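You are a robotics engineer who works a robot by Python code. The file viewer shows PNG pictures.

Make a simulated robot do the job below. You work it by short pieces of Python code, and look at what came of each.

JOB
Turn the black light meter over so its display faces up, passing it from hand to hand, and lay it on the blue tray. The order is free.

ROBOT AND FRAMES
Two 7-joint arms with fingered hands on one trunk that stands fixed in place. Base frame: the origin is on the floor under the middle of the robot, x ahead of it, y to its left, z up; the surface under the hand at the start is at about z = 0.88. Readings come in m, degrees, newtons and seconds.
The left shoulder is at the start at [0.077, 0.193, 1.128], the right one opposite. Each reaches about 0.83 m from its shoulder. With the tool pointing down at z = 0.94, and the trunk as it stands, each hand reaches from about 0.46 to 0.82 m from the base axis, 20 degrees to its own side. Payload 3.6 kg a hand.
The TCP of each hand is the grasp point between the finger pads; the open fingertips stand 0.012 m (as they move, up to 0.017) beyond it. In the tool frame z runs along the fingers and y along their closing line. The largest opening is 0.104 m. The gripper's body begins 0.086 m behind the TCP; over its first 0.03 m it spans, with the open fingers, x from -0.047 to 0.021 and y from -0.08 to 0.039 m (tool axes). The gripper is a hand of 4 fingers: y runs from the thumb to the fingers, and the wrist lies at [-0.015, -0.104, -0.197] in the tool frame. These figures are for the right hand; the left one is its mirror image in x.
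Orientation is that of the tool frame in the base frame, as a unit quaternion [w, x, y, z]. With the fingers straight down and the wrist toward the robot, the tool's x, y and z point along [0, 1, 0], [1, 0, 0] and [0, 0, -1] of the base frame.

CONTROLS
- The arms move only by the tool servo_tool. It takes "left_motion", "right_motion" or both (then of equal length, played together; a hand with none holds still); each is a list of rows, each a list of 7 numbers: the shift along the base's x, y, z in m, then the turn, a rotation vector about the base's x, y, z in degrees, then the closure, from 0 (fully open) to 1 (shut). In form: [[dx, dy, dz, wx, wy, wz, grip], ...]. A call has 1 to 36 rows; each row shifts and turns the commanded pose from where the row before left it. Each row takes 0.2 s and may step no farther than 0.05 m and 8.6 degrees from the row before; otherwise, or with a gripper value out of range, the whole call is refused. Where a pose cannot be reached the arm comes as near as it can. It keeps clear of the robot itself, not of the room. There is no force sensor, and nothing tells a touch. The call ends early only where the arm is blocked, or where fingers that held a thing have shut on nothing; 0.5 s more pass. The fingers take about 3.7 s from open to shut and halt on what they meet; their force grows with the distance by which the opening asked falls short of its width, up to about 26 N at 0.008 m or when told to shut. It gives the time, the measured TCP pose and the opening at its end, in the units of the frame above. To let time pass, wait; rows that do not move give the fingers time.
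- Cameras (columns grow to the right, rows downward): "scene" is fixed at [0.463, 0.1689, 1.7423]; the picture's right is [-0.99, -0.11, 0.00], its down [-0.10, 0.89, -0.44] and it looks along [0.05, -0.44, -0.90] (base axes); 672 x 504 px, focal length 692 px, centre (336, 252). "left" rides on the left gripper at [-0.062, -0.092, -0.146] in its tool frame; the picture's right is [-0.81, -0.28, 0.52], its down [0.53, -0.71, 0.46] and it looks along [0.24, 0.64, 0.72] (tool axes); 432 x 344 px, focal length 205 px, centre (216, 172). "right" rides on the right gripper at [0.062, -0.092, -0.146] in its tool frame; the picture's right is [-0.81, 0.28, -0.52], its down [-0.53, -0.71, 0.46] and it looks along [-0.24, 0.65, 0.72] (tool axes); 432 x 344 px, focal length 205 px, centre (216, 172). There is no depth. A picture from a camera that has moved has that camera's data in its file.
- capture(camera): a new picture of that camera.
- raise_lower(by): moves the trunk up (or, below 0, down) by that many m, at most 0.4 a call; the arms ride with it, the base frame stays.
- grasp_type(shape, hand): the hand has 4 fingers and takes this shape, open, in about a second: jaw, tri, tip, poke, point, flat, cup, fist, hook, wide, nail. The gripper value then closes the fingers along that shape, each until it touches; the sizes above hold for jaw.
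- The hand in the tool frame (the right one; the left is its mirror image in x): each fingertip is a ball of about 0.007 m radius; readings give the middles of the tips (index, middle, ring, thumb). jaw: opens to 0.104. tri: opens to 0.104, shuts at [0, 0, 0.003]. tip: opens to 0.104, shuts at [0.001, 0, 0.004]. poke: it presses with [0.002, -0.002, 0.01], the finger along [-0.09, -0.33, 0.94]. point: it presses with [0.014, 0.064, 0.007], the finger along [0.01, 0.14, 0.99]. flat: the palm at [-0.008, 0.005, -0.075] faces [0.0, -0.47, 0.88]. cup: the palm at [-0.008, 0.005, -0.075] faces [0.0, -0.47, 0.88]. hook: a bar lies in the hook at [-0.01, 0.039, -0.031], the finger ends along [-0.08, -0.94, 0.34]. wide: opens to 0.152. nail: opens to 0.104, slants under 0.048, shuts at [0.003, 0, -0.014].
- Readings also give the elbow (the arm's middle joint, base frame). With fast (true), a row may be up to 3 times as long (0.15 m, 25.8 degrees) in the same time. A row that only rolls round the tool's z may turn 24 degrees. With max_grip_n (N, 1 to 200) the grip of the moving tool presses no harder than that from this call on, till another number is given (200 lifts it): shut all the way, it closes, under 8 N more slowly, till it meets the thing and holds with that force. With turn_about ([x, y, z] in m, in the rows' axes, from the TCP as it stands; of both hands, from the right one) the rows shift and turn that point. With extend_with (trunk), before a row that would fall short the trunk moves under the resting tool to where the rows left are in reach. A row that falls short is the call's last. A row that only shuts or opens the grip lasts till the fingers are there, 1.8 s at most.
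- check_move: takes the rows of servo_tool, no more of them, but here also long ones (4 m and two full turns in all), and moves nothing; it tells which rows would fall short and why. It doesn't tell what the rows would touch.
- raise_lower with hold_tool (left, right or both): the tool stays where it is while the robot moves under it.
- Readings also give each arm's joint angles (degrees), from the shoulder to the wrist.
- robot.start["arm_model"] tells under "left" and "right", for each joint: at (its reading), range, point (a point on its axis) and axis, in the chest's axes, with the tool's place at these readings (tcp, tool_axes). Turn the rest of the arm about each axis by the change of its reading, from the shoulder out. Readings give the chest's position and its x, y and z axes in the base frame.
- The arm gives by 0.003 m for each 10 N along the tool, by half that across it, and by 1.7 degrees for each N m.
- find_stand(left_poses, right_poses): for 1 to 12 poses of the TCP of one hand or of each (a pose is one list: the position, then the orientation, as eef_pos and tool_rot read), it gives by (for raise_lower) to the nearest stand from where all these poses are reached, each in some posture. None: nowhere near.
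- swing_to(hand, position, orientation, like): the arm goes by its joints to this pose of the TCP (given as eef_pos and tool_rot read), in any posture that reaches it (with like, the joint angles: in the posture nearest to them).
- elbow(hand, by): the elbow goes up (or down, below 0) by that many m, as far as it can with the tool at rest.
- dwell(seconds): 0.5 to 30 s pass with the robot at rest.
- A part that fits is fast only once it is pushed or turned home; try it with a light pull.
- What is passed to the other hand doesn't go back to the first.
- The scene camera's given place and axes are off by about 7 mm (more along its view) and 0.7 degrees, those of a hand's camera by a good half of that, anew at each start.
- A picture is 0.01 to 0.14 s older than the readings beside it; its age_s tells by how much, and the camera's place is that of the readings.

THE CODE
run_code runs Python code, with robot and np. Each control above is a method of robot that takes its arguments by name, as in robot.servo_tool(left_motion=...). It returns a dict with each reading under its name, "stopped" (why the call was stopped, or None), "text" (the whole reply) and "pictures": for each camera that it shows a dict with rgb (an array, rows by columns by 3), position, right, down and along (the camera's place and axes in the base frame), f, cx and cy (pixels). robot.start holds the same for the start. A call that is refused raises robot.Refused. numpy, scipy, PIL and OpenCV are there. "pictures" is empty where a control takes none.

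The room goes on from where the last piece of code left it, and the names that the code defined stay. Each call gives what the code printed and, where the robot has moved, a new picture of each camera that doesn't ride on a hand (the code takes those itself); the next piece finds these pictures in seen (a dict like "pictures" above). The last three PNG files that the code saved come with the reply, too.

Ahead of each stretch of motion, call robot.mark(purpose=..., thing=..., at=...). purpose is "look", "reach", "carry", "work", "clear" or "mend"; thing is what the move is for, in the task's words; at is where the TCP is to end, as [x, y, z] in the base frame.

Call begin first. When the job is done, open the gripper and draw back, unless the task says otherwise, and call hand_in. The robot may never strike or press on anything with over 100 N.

Request:
begin()

```text
The code runs in /workdir/runs/start0.
time_s: 0.0
left_eef_pos: [0.5632, 0.146, 1.1966]
left_tool_rot: [0.0, 0.707, 0.707, 0.0]
left_opening: 0.1037
left_shape: jaw
left_fingertips: [[-0.0063, 0.0582, 0.0024], [0.0114, 0.058, 0.0035], [0.0279, 0.0595, -0.0003], [-0.0005, -0.0589, 0.0021]]
left_joint angles: [127.4, 29.0, -45.5, 89.8, 60.4, -115.2, 43.4]
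left_elbow: [0.3568, 0.3257, 1.1763]
right_eef_pos: [0.4043, -0.3081, 1.1778]
right_tool_rot: [0.0, 0.707, 0.707, -0.001]
right_opening: 0.1038
right_shape: jaw
right_fingertips: [[0.0061, 0.059, 0.0034], [-0.0107, 0.059, 0.0041], [-0.0283, 0.0595, 0.0], [-0.0001, -0.0588, 0.002]]
right_joint angles: [43.5, 114.8, 24.3, 118.5, 108.9, -77.5, 36.8]
right_elbow: [0.072, -0.4715, 1.2716]
trunk travel left (down, up): [-0.361, 0.175]
chest position: [0.0602, -0.0002, 1.1376]
chest axes: [[0.8572, 0.0, -0.5149], [0.0, 1.0, 0.0], [0.5149, 0.0, 0.8572]]
at 0 s; pictures: scene
```

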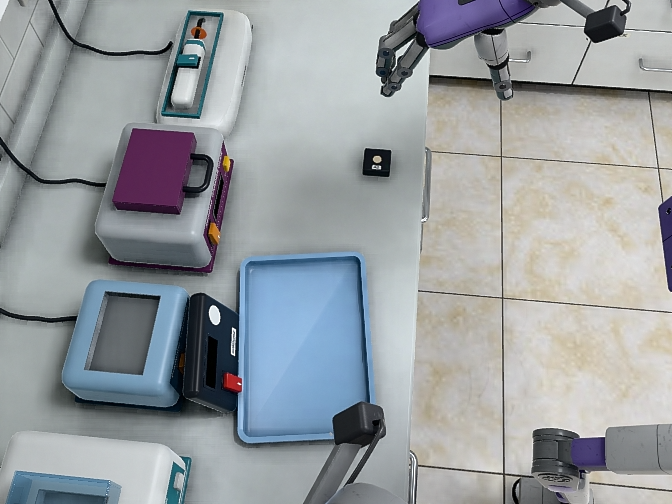

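```python
from PIL import Image
import json
print(robot.start.keys())
print(robot.start['text'])
print(json.dumps(robot.start['arm_model'], default=lambda o: np.array(o).tolist()))
P={}
for c in ['scene','left','right']:
    r=robot.capture(camera=c)
    p=r['pictures'][c]; P[c]=p
    print(c,{k:v for k,v in p.items() if k!='rgb'})
im=Image.fromarray(P['scene']['rgb'])
im.crop((340,125,420,200)).resize((960,900),Image.BICUBIC).save('a.png')
Image.fromarray(P['left']['rgb']).resize((864,688),Image.BICUBIC).save('b.png')
Image.fromarray(P['right']['rgb']).resize((864,688),Image.BICUBIC).save('c.png')
```

```text
dict_keys(['stopped', 'text', 'time_s', 'left_eef_pos', 'left_tool_rot', 'left_opening', 'left_shape', 'left_fingertips', 'left_joint angles', 'left_elbow', 'right_eef_pos', 'right_tool_rot', 'right_opening', 'right_shape', 'right_fingertips', 'right_joint angles', 'right_elbow', 'trunk travel left (down, up)', 'chest position', 'chest axes', 'pictures', 'arm_model'])
time_s: 0.0
left_eef_pos: [0.5632, 0.146, 1.1966]
left_tool_rot: [0.0, 0.707, 0.707, 0.0]
left_opening: 0.1037
left_shape: jaw
left_fingertips: [[-0.0063, 0.0582, 0.0024], [0.0114, 0.058, 0.0035], [0.0279, 0.0595, -0.0003], [-0.0005, -0.0589, 0.0021]]
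left_joint angles: [127.4, 29.0, -45.5, 89.8, 60.4, -115.2, 43.4]
left_elbow: [0.3568, 0.3257, 1.1763]
right_eef_pos: [0.4043, -0.3081, 1.1778]
right_tool_rot: [0.0, 0.707, 0.707, -0.001]
right_opening: 0.1038
right_shape: jaw
right_fingertips: [[0.0061, 0.059, 0.0034], [-0.0107, 0.059, 0.0041], [-0.0283, 0.0595, 0.0], [-0.0001, -0.0588, 0.002]]
right_joint angles: [43.5, 114.8, 24.3, 118.5, 108.9, -77.5, 36.8]
right_elbow: [0.072, -0.4715, 1.2716]
trunk travel left (down, up): [-0.361, 0.175]
chest position: [0.0602, -0.0002, 1.1376]
chest axes: [[0.8572, 0.0, -0.5149], [0.0, 1.0, 0.0], [0.5149, 0.0, 0.8572]]
{"left": {"at": [127.39, 29.03, -45.5, 89.77, 60.41, -115.17, 43.39], "range": [[-66.0, 170.0], [-23.0, 147.0], [-147.0, 147.0], [2.0, 144.0], [-164.0, 164.0], [-115.0, 115.0], [-172.0, 172.0]], "point": [[0.02, 0.1246, 0.0], [0.02, 0.1926, 0.0], [0.085, 0.238, 0.0497], [0.2324, 0.3258, 0.188], [0.239, 0.2827, 0.2743], [0.2101, 0.161, 0.4249], [0.2611, 0.161, 0.4043]], "axis": [[0.0, -1.0, 0.0], [-0.6072, 0.0, 0.7946], [-0.6948, -0.4852, -0.5309], [0.7033, -0.6129, -0.3602], [0.1477, 0.6217, -0.7692], [-0.2574, -0.7268, -0.6368], [-0.9271, 0.0, 0.3748]], "slides": [false, false, false, false, false, false, false], "tcp": [0.4012, 0.146, 0.3096], "tool_axes": [[-0.0001, 1.0, -0.0001], [0.8573, 0.0001, 0.5149], [0.5149, 0.0, -0.8573]]}, "right": {"at": [43.48, 114.78, 24.31, 118.52, 108.92, -77.52, 36.77], "range": [[-66.0, 170.0], [-23.0, 147.0], [-147.0, 147.0], [2.0, 144.0], [-164.0, 164.0], [-115.0, 115.0], [-172.0, 172.0]], "point": [[0.02, -0.1246, 0.0], [0.02, -0.1926, 0.0], [-0.007, -0.2776, 0.0285], [-0.0582, -0.4709, 0.1211], [-0.0146, -0.4378, 0.2007], [0.0819, -0.3232, 0.3269], [0.1329, -0.3232, 0.3063]], "axis": [[0.0, -1.0, 0.0], [-0.7256, 0.0, -0.6882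], [-0.2884, -0.908, 0.3041], [-0.8681, 0.3819, 0.3171], [0.4927, 0.5851, 0.6441], [0.2243, -0.8006, 0.5556], [0.9274, 0.0002, -0.3741]], "slides": [false, false, false, false, false, false, false], "tcp": [0.2731, -0.3082, 0.2117], "tool_axes": [[-0.0005, 1.0, -0.0006], [0.8569, 0.0007, 0.5155], [0.5155, -0.0003, -0.8569]]}}
scene {'position': array([0.463 , 0.1689, 1.7423]), 'right': array([-0.994 , -0.1098,  0.    ]), 'down': array([-0.0984,  0.8911, -0.4431]), 'along': array([ 0.0486, -0.4404, -0.8965]), 'f': 692.4, 'cx': 336.0, 'cy': 252.0, 'age_s': 0.023}
left {'position': array([0.4718, 0.0833, 1.3426]), 'right': array([-0.2755, -0.8099, -0.5178]), 'down': array([-0.7132,  0.5333, -0.4549]), 'along': array([ 0.6446,  0.244 , -0.7246]), 'f': 204.8, 'cx': 216.0, 'cy': 172.0, 'age_s': 0.044}
right {'position': array([ 0.3132, -0.2453,  1.325 ]), 'right': array([ 0.2748, -0.8101,  0.5178]), 'down': array([-0.7122, -0.5333, -0.4564]), 'along': array([ 0.6459, -0.2434, -0.7236]), 'f': 204.8, 'cx': 216.0, 'cy': 172.0, 'age_s': 0.046}
at 0 s; pictures: a.png, b.png, c.png
```

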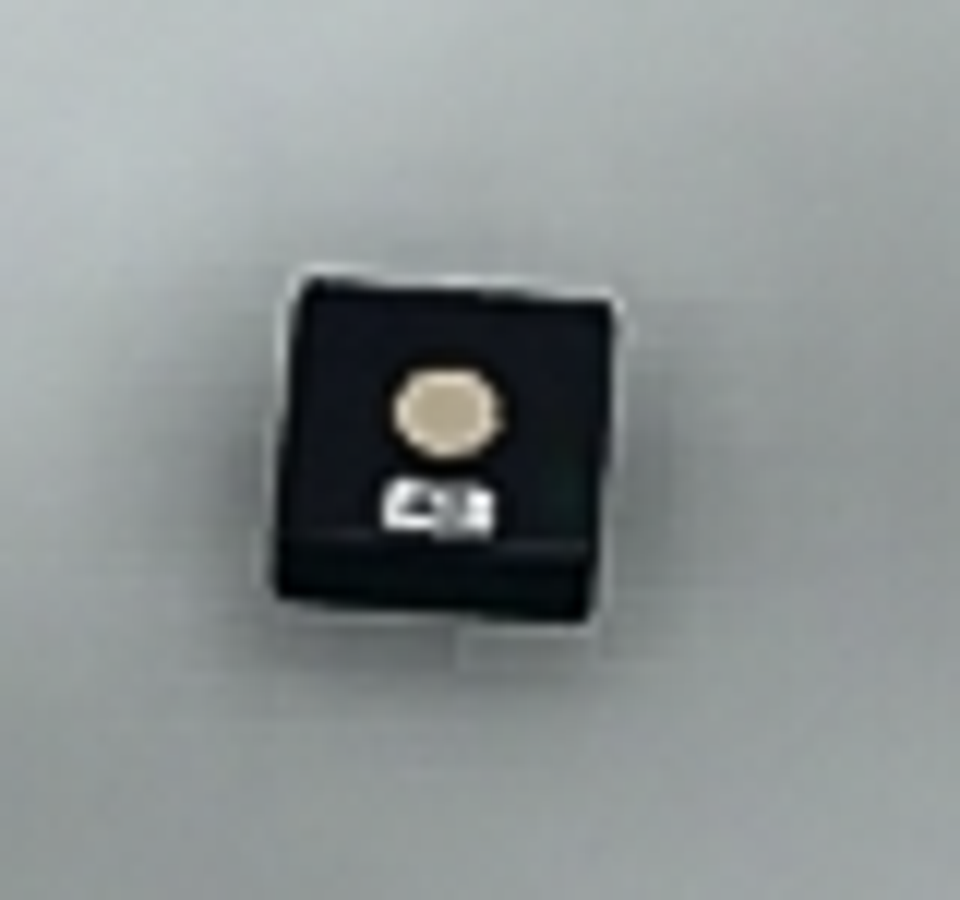

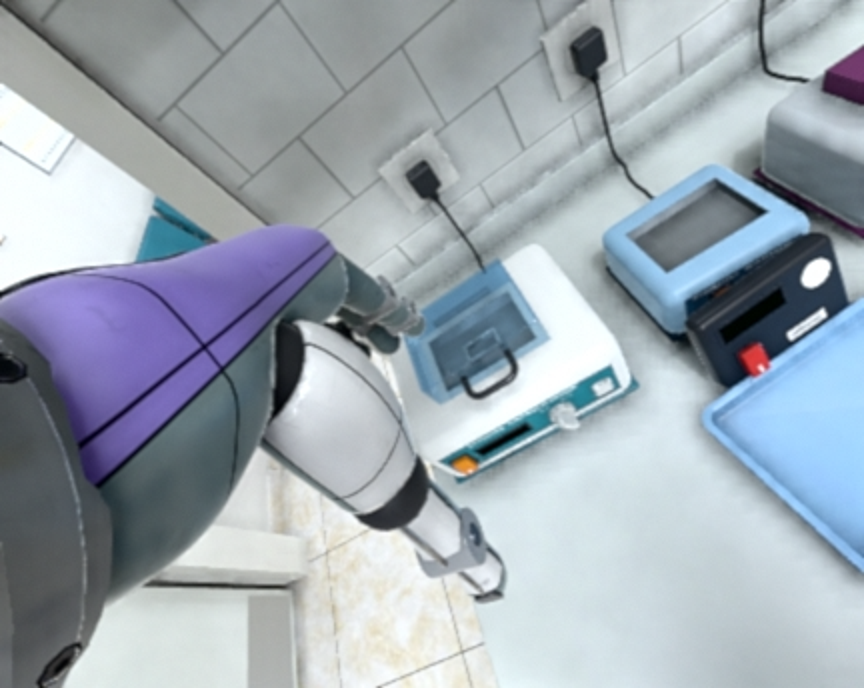

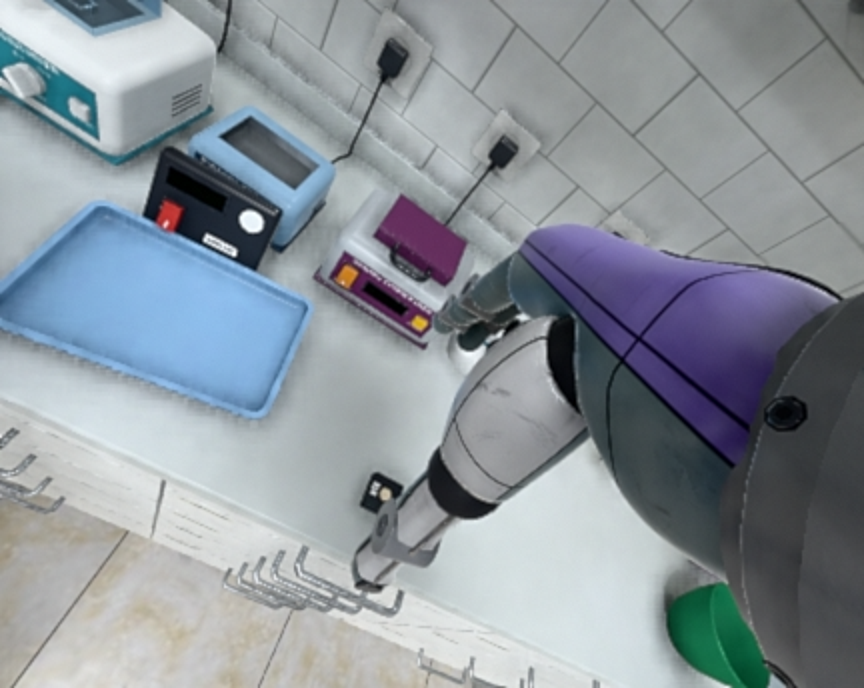

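```python
def ray(p,u,v):
    d=np.array(p['along'])+np.array(p['right'])*(u-p['cx'])/p['f']+np.array(p['down'])*(v-p['cy'])/p['f']
    return np.array(p['position']),d/np.linalg.norm(d)
def onz(p,u,v,z):
    o,d=ray(p,u,v); return o+d*(z-o[2])/d[2]
def proj(p,X):
    d=np.array(X)-p['position']; z=d@p['along']
    return np.array([p['cx']+p['f']*(d@p['right'])/z,p['cy']+p['f']*(d@p['down'])/z])
def tri(rs):
    A=np.zeros((3,3));b=np.zeros(3)
    for o,d in rs:
        M=np.eye(3)-np.outer(d,d);A+=M;b+=M@o
    X=np.linalg.solve(A,b)
    return X,[np.linalg.norm(np.cross(X-o,d)) for o,d in rs]
np.set_printoptions(precision=4,suppress=True)
S=P['scene'];R=P['right']
def cs(x,y): return 340+x/12,125+y/12
for n,(x,y) in dict(tl=(303,278),tr=(617,302),br=(597,553),bl=(275,530)).items():
    print(n,onz(S,*cs(x,y),0.90))
for n,(x,y) in dict(bl=(274,597),br=(590,622)).items():
    print(n,onz(S,*cs(x,y),0.88))
print('circle',tri([ray(S,*cs(446,412)),ray(R,385/2,494/2)]))
for n,(u,v) in dict(a=(241,257),b=(365,253),c=(378,440),d=(237,444)).items(): print(n,onz(S,u,v,0.895))
print(tri([ray(S,363,255),ray(R,263/2,416/2)]))
print(tri([ray(S,242,259),ray(R,312/2,303/2)]))
print(tri([ray(S,239,442),ray(R,96/2,203/2),ray(P['left'],704/2,415/2)]))
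Image.fromarray(R['rgb']).crop((165,220,225,275)).resize((960,880),Image.BICUBIC).save('a.png')
im.resize((1344,1008),Image.BICUBIC).save('b.png')
```

```text
tl [ 0.4847 -0.4183  0.9   ]
tr [ 0.4463 -0.419   0.9   ]
br [ 0.446  -0.3826  0.9   ]
bl [ 0.4847 -0.3816  0.9   ]
bl [ 0.4844 -0.385   0.88  ]
br [ 0.4457 -0.3856  0.88  ]
circle (array([ 0.4664, -0.395 ,  0.9105]), [np.float64(0.001355536748931309), np.float64(0.001355536748931312)])
a [ 0.6365 -0.2256  0.895 ]
b [ 0.4694 -0.2502  0.895 ]
c [ 0.431 -0.002  0.895]
d [0.5988 0.0213 0.895 ]
(array([ 0.4754, -0.2435,  0.9092]), [np.float64(0.004924140587065846), np.float64(0.004924140587065686)])
(array([ 0.6341, -0.2201,  0.9045]), [np.float64(0.0019409639617699668), np.float64(0.0019409639617696728)])
(array([0.5981, 0.013 , 0.9021]), [np.float64(0.00719597185724992), np.float64(0.0008226585615665915), np.float64(0.007502172904941607)])
at 0 s; pictures: a.png, b.png
```

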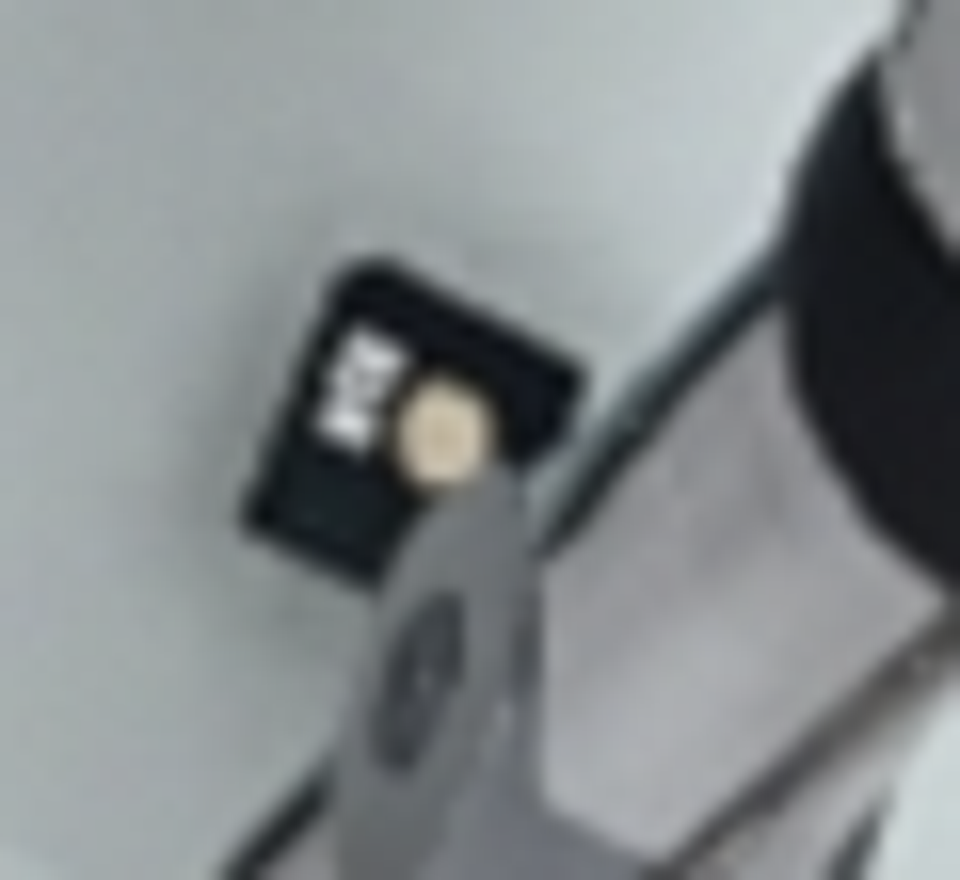

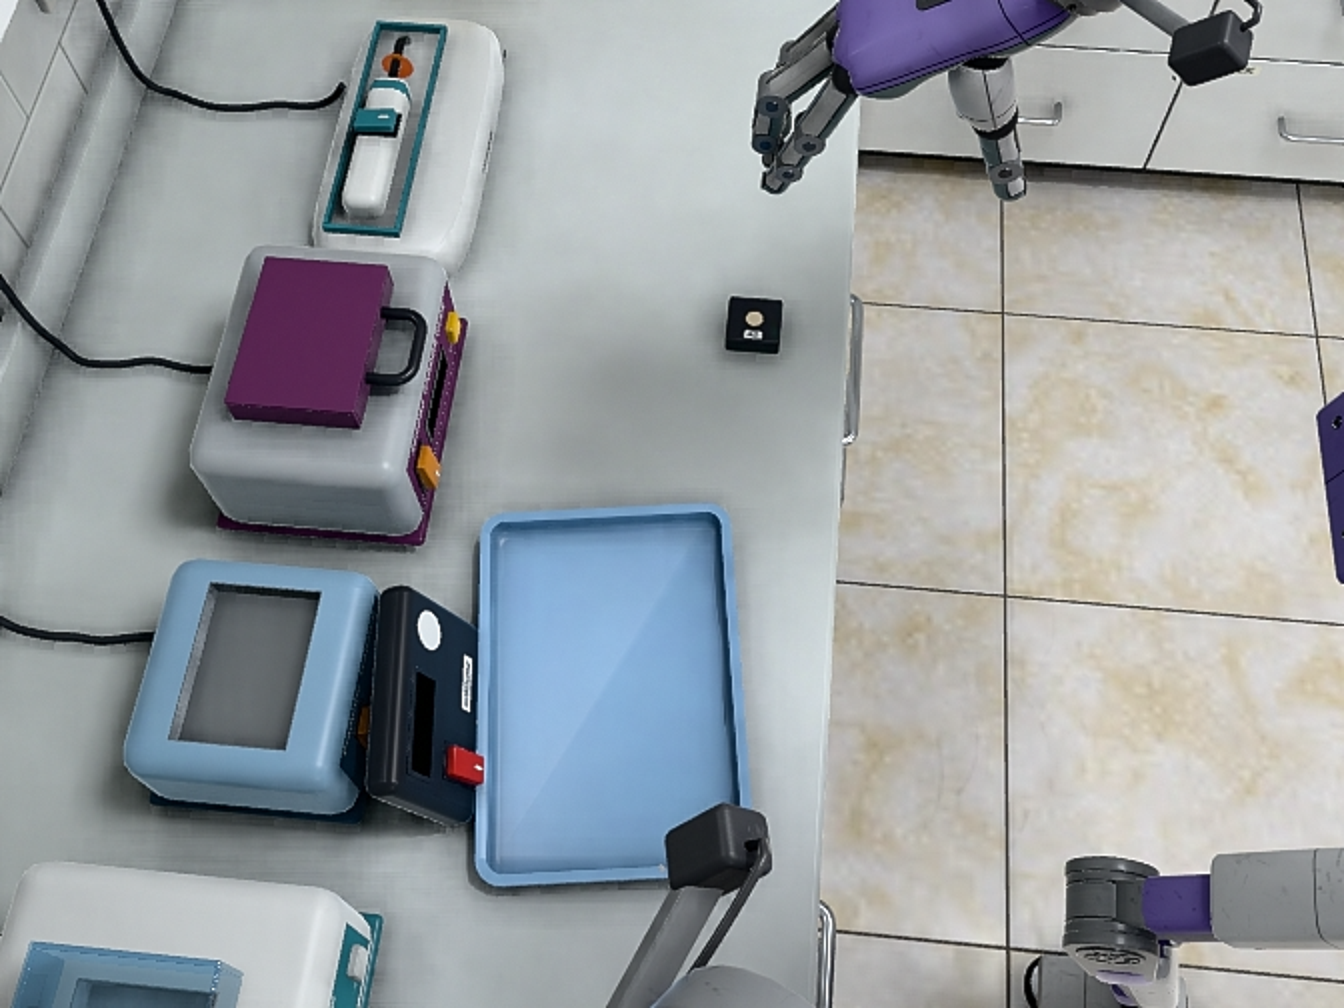

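```python
from scipy.spatial.transform import Rotation as Rot, Slerp
from scipy.optimize import least_squares
AM=robot.start['arm_model']
st=robot.start
def q2R(q): return Rot.from_quat([q[1],q[2],q[3],q[0]]).as_matrix()
def R2q(M):
    q=Rot.from_matrix(M).as_quat(); return [q[3],q[0],q[1],q[2]]
def fk(h,q,rd=None,full=False):
    rd=rd or st
    m=AM[h]; Rm=np.eye(3); t=np.zeros(3); pts=[]
    for i in range(7):
        a=np.array(m['axis'][i]);a=a/np.linalg.norm(a);p=np.array(m['point'][i])
        pts.append(Rm@p+t)
        Ri=Rot.from_rotvec(a*np.radians(q[i]-m['at'][i])).as_matrix()
        t=t+Rm@(p-Ri@p); Rm=Rm@Ri
    pos=Rm@np.array(m['tcp'])+t; Rt=Rm@np.array(m['tool_axes']).T
    C=np.array(rd['chest axes']).T; c=np.array(rd['chest position'])
    if full: return C@pos+c,C@Rt,[C@p+c for p in pts]
    return C@pos+c,C@Rt
for h in ['left','right']: print(fk(h,st[h+'_joint angles'],full=True))
def ik(h,pos,Rm,q0,w=0.002):
    rg=np.array(AM[h]['range']); mid=rg.mean(1); half=(rg[:,1]-rg[:,0])/2
    def f(q):
        p,M=fk(h,q)
        return np.r_[(p-pos)*10,Rot.from_matrix(M@Rm.T).as_rotvec()*2,w*10*((q-mid)/half)**3]
    s=least_squares(f,np.clip(q0,rg[:,0]+.5,rg[:,1]-.5),bounds=(rg[:,0],rg[:,1]),max_nfev=60)
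    return s.x,np.linalg.norm(s.fun[:6]),np.min(np.minimum(s.x-rg[:,0],rg[:,1]-s.x))
Rd=np.array([[0,1,0],[1,0,0],[0,0,-1.]]).T
def RV(v): return Rot.from_rotvec(np.radians(v)).as_matrix()
qp,e,mg=ik('right',np.array([.465,-.40,.898]),Rd,st['right_joint angles']);print('pick',qp,e,mg)
for yaw in [0,-30,-45,-60,-90]:
    print('place',yaw,ik('left',np.array([.53,-.11,.902]),RV([0,0,yaw])@Rd,st['left_joint angles']))
def frame(y,z):
    y=np.array(y,float);z=np.array(z,float);return np.c_[np.cross(y,z),y,z]
for H in [(0.48,-0.12,1.05),(0.52,-0.1,1.02),(0.48,-0.05,1.1)]:
  for a in [-90,-60,-45,-30,0,45,90]:
    yr=[np.cos(np.radians(a)),0,np.sin(np.radians(a))]
    qr,er,mr=ik('right',np.array(H),frame(yr,[0,1,0]),qp)
    ql,el,ml=ik('left',np.array(H),frame(yr,[0,-1,0]),st['left_joint angles'])
    print(H,a,'R',qr.round(),round(er,3),round(mr),fk('right',qr,full=True)[2][3].round(2),'L',ql.round(),round(el,3),round(ml),fk('left',ql,full=True)[2][3].round(2))
```

```text
(array([0.5634, 0.1456, 1.1965]), array([[ 0.0003,  1.    ,  0.0002],
       [ 1.    , -0.0003,  0.0005],
       [ 0.0005,  0.0002, -1.    ]]), [array([0.0773, 0.1244, 1.1273]), array([0.0773, 0.1924, 1.1273]), array([0.1587, 0.2378, 1.1365]), array([0.3563, 0.3255, 1.1791]), array([0.4063, 0.2823, 1.2497]), array([0.4589, 0.1605, 1.3937]), array([0.492 , 0.1605, 1.3498])])
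(array([ 0.4034, -0.3085,  1.1787]), array([[ 0.0001,  1.    ,  0.0015],
       [ 1.    , -0.0001, -0.0002],
       [-0.0002,  0.0015, -1.    ]]), [array([ 0.0773, -0.1248,  1.1273]), array([ 0.0773, -0.1928,  1.1273]), array([ 0.0689, -0.2778,  1.1657]), array([ 0.0726, -0.4711,  1.2715]), array([ 0.151 , -0.438 ,  1.3173]), array([ 0.2987, -0.3234,  1.3758]), array([ 0.3318, -0.3235,  1.3319])])
pick [  4.002   81.3127  26.3719 117.5738  66.5066 -59.1799  27.6155] 6.278120692652826e-05 26.42621779795438
place 0 (array([120.5331,   5.1443, -94.5515,  93.9419,  52.1083, -85.6697,
        91.8251]), np.float64(0.00012045511209577175), np.float64(28.144259127337023))
place -30 (array([111.6758,  13.5028, -84.2039,  97.4017,  51.2142, -72.8472,
        56.5107]), np.float64(5.573647914199347e-05), np.float64(36.50276338751184))
place -45 (array([108.3952,  15.5293, -79.5928,  95.4369,  57.625 , -67.076 ,
        35.8473]), np.float64(3.9184761872998916e-05), np.float64(38.529341103110134))
place -60 (array([106.589 ,  15.9453, -76.2168,  91.1057,  67.9182, -63.6024,
        13.5565]), np.float64(3.3250821436897244e-05), np.float64(38.94528835203458))
place -90 (array([106.558 ,  11.8476, -72.7566,  76.1037,  91.2486, -67.7595,
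       -31.5073]), np.float64(5.6131380812042804e-05), np.float64(34.84761614080969))
(0.48, -0.12, 1.05) -90 R [ 95.  64. -52. 106. 125. -73. 127.] 0.0 38 [ 0.23 -0.46  1.08] L [100.  28. -58. 107.  94. -65. 161.] 0.0 11 [0.35 0.32 1.04]
(0.48, -0.12, 1.05) -60 R [ 71.  65. -29. 118. 108. -59. 112.] 0.0 26 [ 0.19 -0.47  1.04] L [ 79.  18. -39. 119.  61. -76. 145.] 0.0 25 [0.32 0.27 0.94]
(0.48, -0.12, 1.05) -45 R [ 57.  61. -15. 122. 100. -55. 103.] 0.0 22 [ 0.17 -0.46  1.  ] L [ 72.  16. -36. 123.  49. -73. 133.] 0.0 21 [0.3  0.26 0.91]
(0.48, -0.12, 1.05) -30 R [ 48.  57.  -7. 125.  95. -49.  90.] 0.0 19 [ 0.16 -0.45  0.97] L [ 66.  15. -36. 125.  41. -65. 120.] 0.0 19 [0.27 0.26 0.89]
(0.48, -0.12, 1.05) 0 R [ 38.  37.   4. 123.  94. -46.  53.] 0.0 21 [ 0.14 -0.38  0.89] L [ 58.  17. -37. 124.  32. -41.  95.] 0.0 20 [0.23 0.26 0.87]
(0.48, -0.12, 1.05) 45 R [ 42.  14.  13. 109. 116. -61. -14.] 0.0 35 [ 0.16 -0.27  0.84] L [ 51.  10. -31. 110. 104. -21. -20.] 0.0 33 [0.21 0.23 0.84]
(0.48, -0.12, 1.05) 90 R [ 55.  11.  11.  88. 134. -85. -64.] 0.0 30 [ 0.23 -0.26  0.86] L [ 57.  -1. -20.  89. 129. -59. -83.] 0.0 22 [0.24 0.18 0.86]
(0.52, -0.1, 1.02) -90 R [ 95.  56. -54.  97. 120. -73. 125.] 0.0 42 [ 0.26 -0.44  1.06] L [ 99.  29. -61.  98.  99. -63. 149.] 0.0 23 [0.35 0.32 1.04]
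(0.52, -0.1, 1.02) -60 R [ 76.  57. -36. 110. 103. -59. 110.] 0.0 34 [ 0.22 -0.45  1.01] L [ 78.  22. -40. 111.  65. -69. 135.] 0.0 33 [0.31 0.29 0.94]
(0.52, -0.1, 1.02) -45 R [ 65.  55. -26. 114.  96. -53. 100.] 0.0 30 [ 0.2  -0.44  0.99] L [ 71.  19. -35. 115.  55. -66. 124.] 0.0 29 [0.29 0.28 0.91]
(0.52, -0.1, 1.02) -30 R [ 57.  53. -20. 116.  92. -45.  87.] 0.0 28 [ 0.19 -0.44  0.96] L [ 65.  18. -34. 117.  47. -58. 112.] 0.0 27 [0.27 0.27 0.89]
(0.52, -0.1, 1.02) 0 R [ 44.  38.  -8. 114.  96. -39.  46.] 0.0 30 [ 0.16 -0.38  0.89] L [ 59.  20. -37. 115.  43. -31.  86.] 0.0 29 [0.24 0.28 0.87]
(0.52, -0.1, 1.02) 45 R [ 46.  12.   8.  98. 116. -62. -23.] 0.0 35 [ 0.19 -0.26  0.84] L [ 51.   6. -23.  99. 113. -33. -32.] 0.0 29 [0.21 0.21 0.84]
(0.52, -0.1, 1.02) 90 R [ 60.   9.   7.  74. 133. -89. -73.] 0.0 26 [ 0.25 -0.25  0.87] L [ 61.  -2. -15.  74. 131. -69. -88.] 0.0 21 [0.26 0.17 0.87]
(0.48, -0.05, 1.1) -90 R [110.  56. -61. 108. 123. -68. 140.] 0.0 32 [ 0.27 -0.44  1.1 ] L [111.  41. -63. 109. 111. -63. 155.] 0.0 17 [0.33 0.38 1.1 ]
(0.48, -0.05, 1.1) -60 R [ 99.  61. -52. 121. 104. -54. 129.] 0.0 23 [ 0.24 -0.45  1.08] L [ 91.  37. -42. 121.  80. -68. 147.] 0.0 23 [0.32 0.36 1.02]
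(0.48, -0.05, 1.1) -45 R [ 86.  60. -40. 126.  92. -50. 123.] 0.0 18 [ 0.23 -0.45  1.05] L [ 80.  30. -32. 126.  66. -71. 136.] 0.0 18 [0.3  0.33 0.96]
(0.48, -0.05, 1.1) -30 R [ 76.  59. -34. 129.  81. -42. 115.] 0.0 15 [ 0.22 -0.45  1.02] L [ 72.  26. -27. 130.  56. -68. 122.] 0.0 14 [0.28 0.32 0.93]
(0.48, -0.05, 1.1) 0 R [ 56.  49. -19. 130.  73. -31.  84.] 0.0 14 [ 0.19 -0.42  0.95] L [ 60.  24. -26. 131.  47. -47.  93.] 0.0 13 [0.24 0.31 0.89]
(0.48, -0.05, 1.1) 45 R [ 46.  17.  -1. 118. 108. -45.  -5.] 0.0 26 [ 0.18 -0.28  0.85] L [ 52.  18. -22. 118.  98. -25.  -2.] 0.0 26 [0.21 0.28 0.86]
(0.48, -0.05, 1.1) 90 R [ 57.   7.   3.  97. 129. -72. -61.] 0.0 30 [ 0.24 -0.23  0.86] L [ 58.   3. -11.  97. 127. -61. -69.] 0.0 26 [0.24 0.2  0.86]
at 0 s; pictures: none, as the robot has not moved
```

```python
last=dict(st)
def pose(h,r=None):
    r=r or last
    return np.array(r[h+'_eef_pos']),q2R(r[h+'_tool_rot'])
cmd={h:pose(h) for h in ['left','right']}
grip={'left':0.,'right':0.}
def ease(n):
    t=np.linspace(0,1,n+1)
    return 0.35*t+0.65*(0.5-0.5*np.cos(np.pi*t))
def path(h,p1,R1,g1,n,ctrl=None,start=None,g0=None,rs=(0,1)):
    p0,R0=start or cmd[h]; g0=grip[h] if g0 is None else g0
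    p1=np.array(p1,float); s=ease(n)
    pts=[p0]+[np.array(c,float) for c in (ctrl or [])]+[p1]
    def bez(t):
        a=list(pts)
        while len(a)>1: a=[(1-t)*a[i]+t*a[i+1] for i in range(len(a)-1)]
        return a[0]
    tt=np.linspace(0,1,200); B=np.array([bez(t) for t in tt]); L=np.r_[0,np.cumsum(np.linalg.norm(np.diff(B,axis=0),axis=1))]
    PP=np.array([bez(np.interp(x*L[-1],L,tt)) if L[-1]>1e-9 else p0 for x in s])
    w=np.degrees(Rot.from_matrix(R1@R0.T).as_rotvec())
    sr=np.clip((s-rs[0])/(rs[1]-rs[0]),0,1)
    return [[*map(float,PP[i+1]-PP[i]),*map(float,w*(sr[i+1]-sr[i])),float(g0+(g1-g0)*(i+1)/n)] for i in range(n)]
def show(r,hs=('left','right')):
    print('t',r['time_s'],'stopped',r['stopped'])
    for h in hs:
        print(h,r[h+'_eef_pos'],r[h+'_tool_rot'],'open',r[h+'_opening'],r[h+'_fingertips'],r[h+'_joint angles'],r[h+'_elbow'])
def go(left=None,right=None,**kw):
    global last
    a={}
    if left: a['left_motion']=left
    if right: a['right_motion']=right
    r=robot.servo_tool(**a,**kw); last=r
    for h,rows in (('left',left),('right',right)):
        if rows:
            p,M=cmd[h]
            for x in rows: p=p+np.array(x[:3]); M=RV(x[3:6])@M
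            cmd[h]=(p,M); grip[h]=rows[-1][6]
    show(r); return r
def cap(c): return robot.capture(camera=c)['pictures'][c]
def save(p,name,box=None,k=2):
    im=Image.fromarray(p['rgb'])
    if box: im=im.crop(box)
    im.resize((im.width*k,im.height*k),Image.BICUBIC).save(name)
T=[0.465,-0.398,0.965]
rows=path('right',T,Rd,0.15,9)
print(robot.check_move(right_motion=rows)['text'])
robot.mark(purpose='reach',thing='black light meter',at=[0.465,-0.398,0.898])
r=robot.grasp_type(shape='tri',hand='right'); show(r,['right'])
r=go(right=rows)
print(r['text'])
R1=cap('right'); save(R1,'a.png'); save(R1,'b.png',(140,180,260,300),8)
```

```text
every row is in reach
right fingertips at the last pose, as now bent (base frame): [[0.522, -0.392, 0.963], [0.523, -0.409, 0.962], [0.523, -0.426, 0.966], [0.405, -0.398, 0.964]]
t 0.9 stopped None
right [0.4042, -0.3081, 1.1779] [0.0, 0.707, 0.707, -0.001] open 0.102 [[0.0084, 0.0569, 0.0027], [-0.009, 0.0591, 0.0041], [-0.0256, -0.0069, -0.0499], [-0.0001, -0.0588, 0.002]] [43.5, 114.8, 24.3, 118.5, 108.9, -77.5, 36.8] [0.072, -0.4715, 1.2716]
t 3.1 stopped None
left [0.5633, 0.1459, 1.1966] [0.0, 0.707, 0.707, 0.0] open 0.1037 [[-0.0063, 0.0582, 0.0024], [0.0114, 0.058, 0.0035], [0.0279, 0.0595, -0.0003], [-0.0005, -0.0589, 0.0021]] [127.3, 29.1, -45.5, 89.8, 60.4, -115.1, 43.4] [0.3568, 0.3286, 1.1793]
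right [0.4642, -0.398, 0.965] [-0.001, 0.707, 0.708, 0.0] open 0.0899 [[0.0085, 0.0508, 0.0036], [-0.009, 0.0512, 0.0044], [-0.0257, -0.0072, -0.0551], [-0.0001, -0.0518, 0.0035]] [35.8, 69.6, 17.0, 117.9, 66.9, -83.8, 20.5] [0.1144, -0.486, 1.0309]
time_s: 3.1
left_eef_pos: [0.5633, 0.1459, 1.1966]
left_tool_rot: [0.0, 0.707, 0.707, 0.0]
left_opening: 0.1037
left_shape: jaw
left_fingertips: [[-0.0063, 0.0582, 0.0024], [0.0114, 0.058, 0.0035], [0.0279, 0.0595, -0.0003], [-0.0005, -0.0589, 0.0021]]
left_joint angles: [127.3, 29.1, -45.5, 89.8, 60.4, -115.1, 43.4]
left_elbow: [0.3568, 0.3286, 1.1793]
right_eef_pos: [0.4642, -0.398, 0.965]
right_tool_rot: [-0.001, 0.707, 0.708, 0.0]
right_opening: 0.0899
right_shape: tri
right_fingertips: [[0.0085, 0.0508, 0.0036], [-0.009, 0.0512, 0.0044], [-0.0257, -0.0072, -0.0551], [-0.0001, -0.0518, 0.0035]]
right_joint angles: [35.8, 69.6, 17.0, 117.9, 66.9, -83.8, 20.5]
right_elbow: [0.1144, -0.486, 1.0309]
right joints allow a turn about the tool's z of: [60.0, -180.0]
trunk travel left (down, up): [-0.361, 0.175]
chest position: [0.0606, -0.001, 1.139]
chest axes: [[0.8575, 0.0, -0.5144], [0.0, 1.0, 0.0001], [0.5144, -0.0001, 0.8575]]
at 3 s; pictures: scene, a.png, b.png
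```

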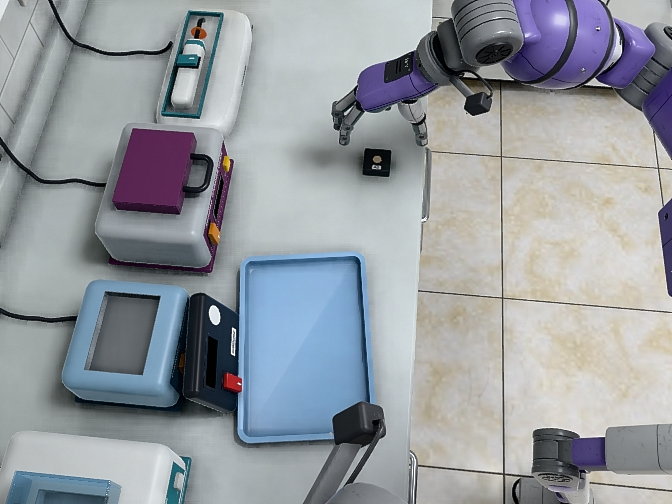

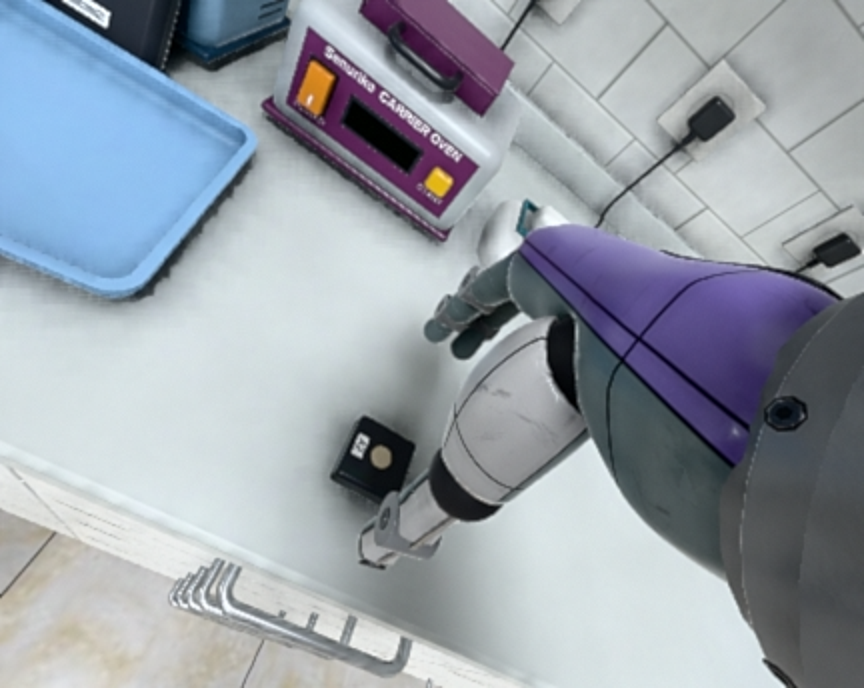

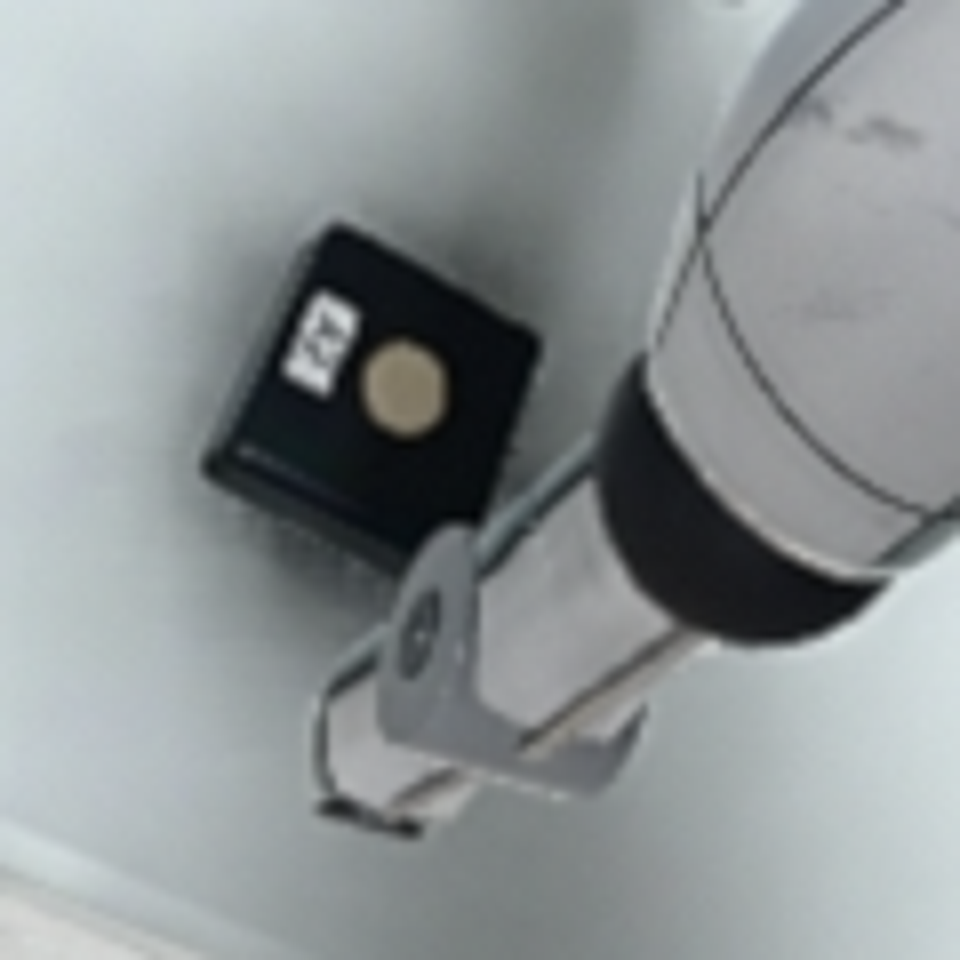

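```python
from PIL import ImageDraw
S1=seen['scene']; rd1=dict(last)
def tips(h,r):
    p,M=pose(h,r); return [p+M@np.array(t) for t in r[h+'_fingertips']]
def over(p,name,box,k,pts=(),lines=(),gamma=1):
    a=(255*(p['rgb']/255.)**gamma).astype(np.uint8)
    im=Image.fromarray(a).crop(box); im=im.resize((im.width*k,im.height*k),Image.BICUBIC); d=ImageDraw.Draw(im)
    f=lambda X:(proj(p,X)-np.array(box[:2]))*k
    for X in pts:
        u=f(X); rr=0.007*p['f']/((np.array(X)-p['position'])@p['along'])*k
        d.ellipse([u[0]-rr,u[1]-rr,u[0]+rr,u[1]+rr],outline='red'); d.ellipse([u[0]-2,u[1]-2,u[0]+2,u[1]+2],fill='red')
    for A,B in lines: d.line([*f(A),*f(B)],fill='yellow')
    im.save(name)
over(S1,'a.png',(320,85,440,190),9,tips('right',rd1))
over(R1,'b.png',(155,130,275,300),6,tips('right',rd1),gamma=0.6)
c1=(140+404/8,180+388/8); c0=(165+446/16,220+434/16)
print(tri([ray(R,*c0),ray(R1,*c1)]),tri([ray(S,*cs(446,412)),ray(R1,*c1)]))
for z in [0.89,0.895,0.90,0.905]:
    print(z,onz(R1,*c1,z),onz(R,*c0,z),onz(S,*cs(446,412),z))
over(R,'c.png',(60,0,280,220),5)
```

```text
(array([ 0.4803, -0.4095,  0.8765]), [np.float64(4.496727621594754e-05), np.float64(4.496727621593715e-05)]) (array([ 0.4666, -0.3996,  0.9041]), [np.float64(0.001597867853816418), np.float64(0.0015978678538164483)])
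0.89 [ 0.4742 -0.4053  0.89  ] [ 0.4752 -0.4045  0.89  ] [ 0.4657 -0.4075  0.89  ]
0.895 [ 0.4719 -0.4038  0.895 ] [ 0.4733 -0.4027  0.895 ] [ 0.4657 -0.4041  0.895 ]
0.9 [ 0.4696 -0.4022  0.9   ] [ 0.4715 -0.4009  0.9   ] [ 0.4657 -0.4007  0.9   ]
0.905 [ 0.4674 -0.4006  0.905 ] [ 0.4696 -0.399   0.905 ] [ 0.4657 -0.3974  0.905 ]
at 3 s; pictures: a.png, b.png, c.png
```

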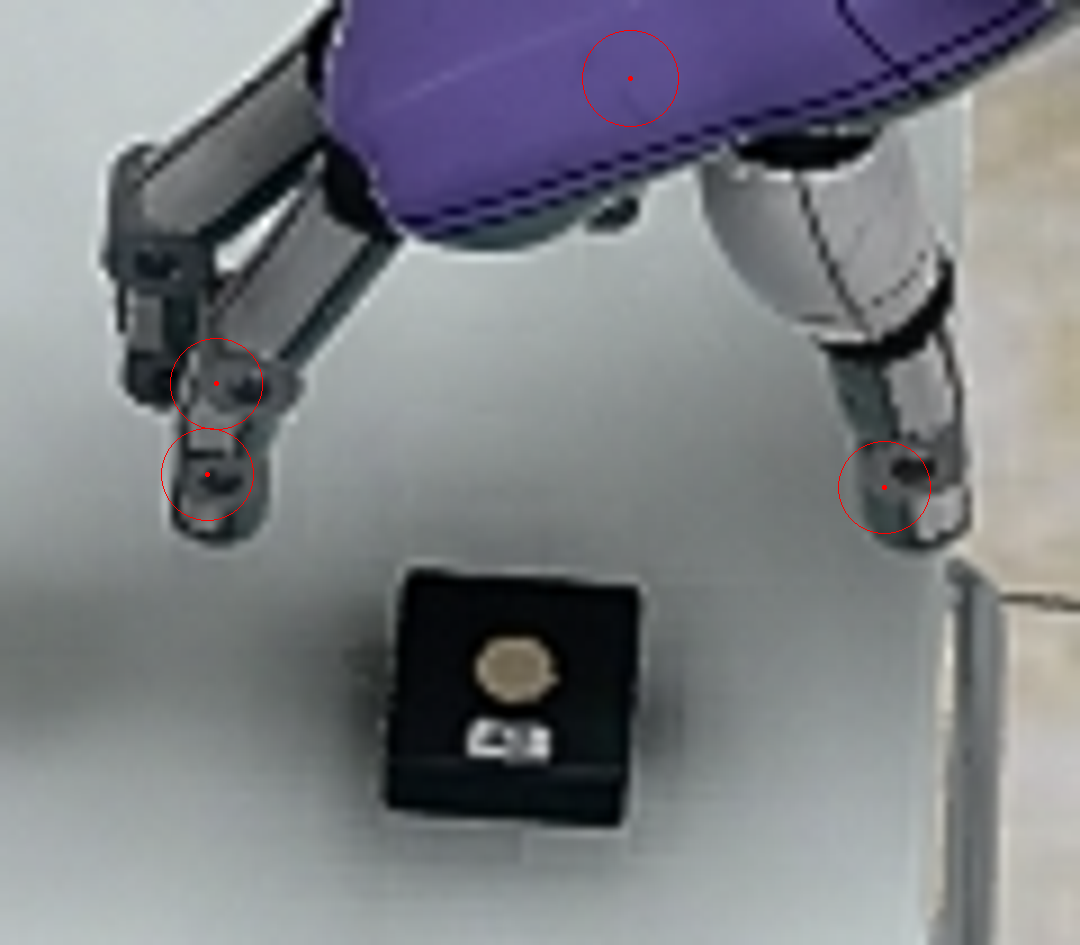

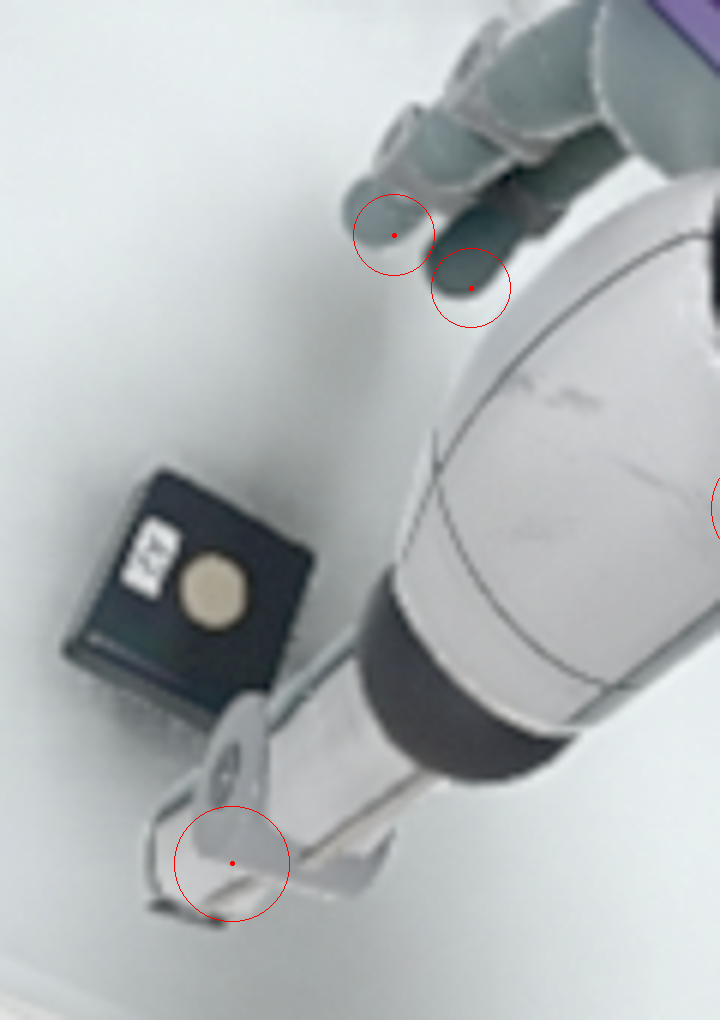

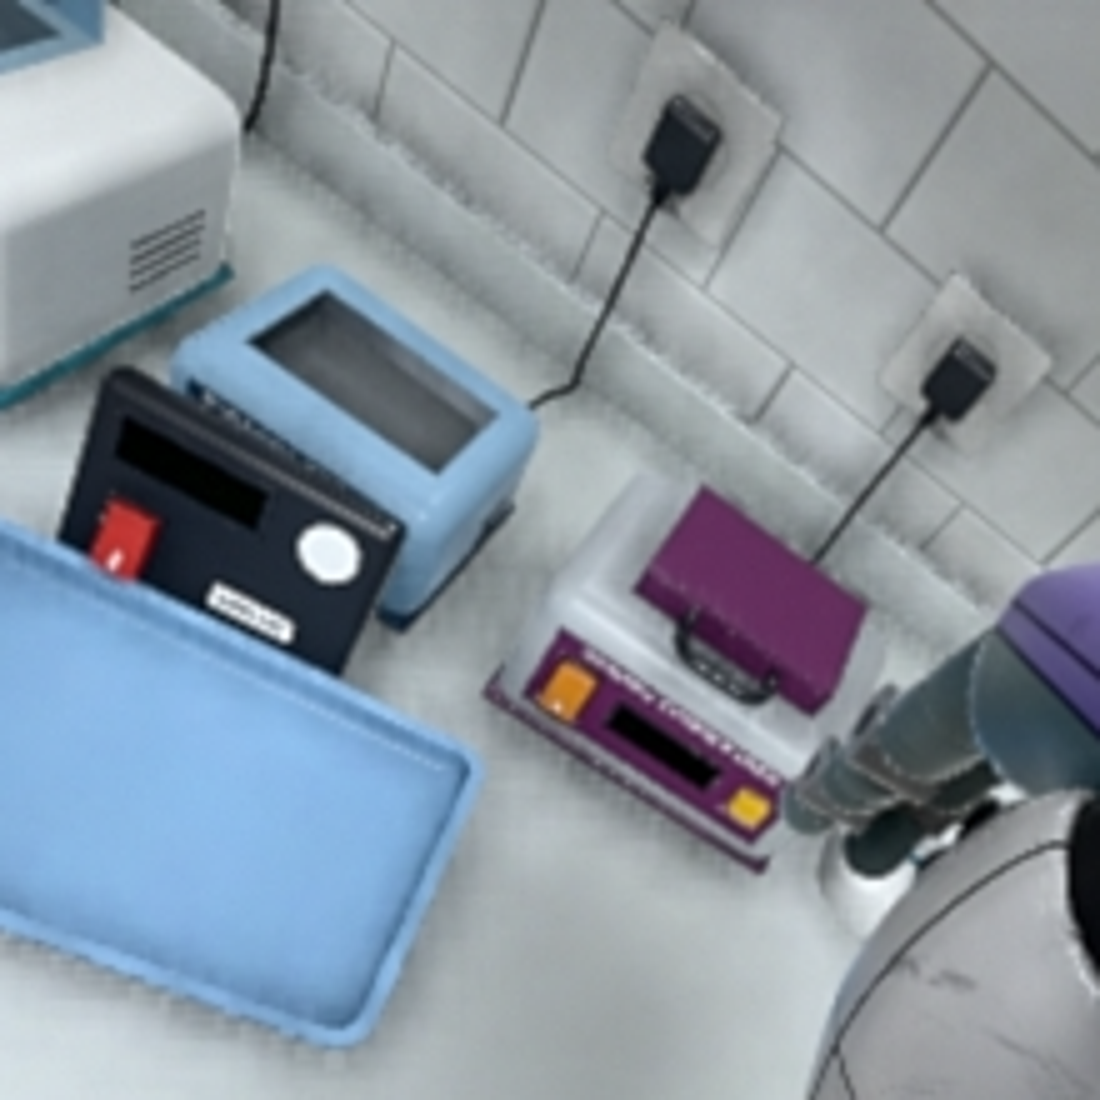

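```python
over(S1,'a.png',(90,115,270,345),5)
over(R1,'b.png',(100,0,280,160),6)
over(R,'c.png',(110,80,250,220),7)
```

```text
at 3 s; pictures: a.png, b.png, c.png
```

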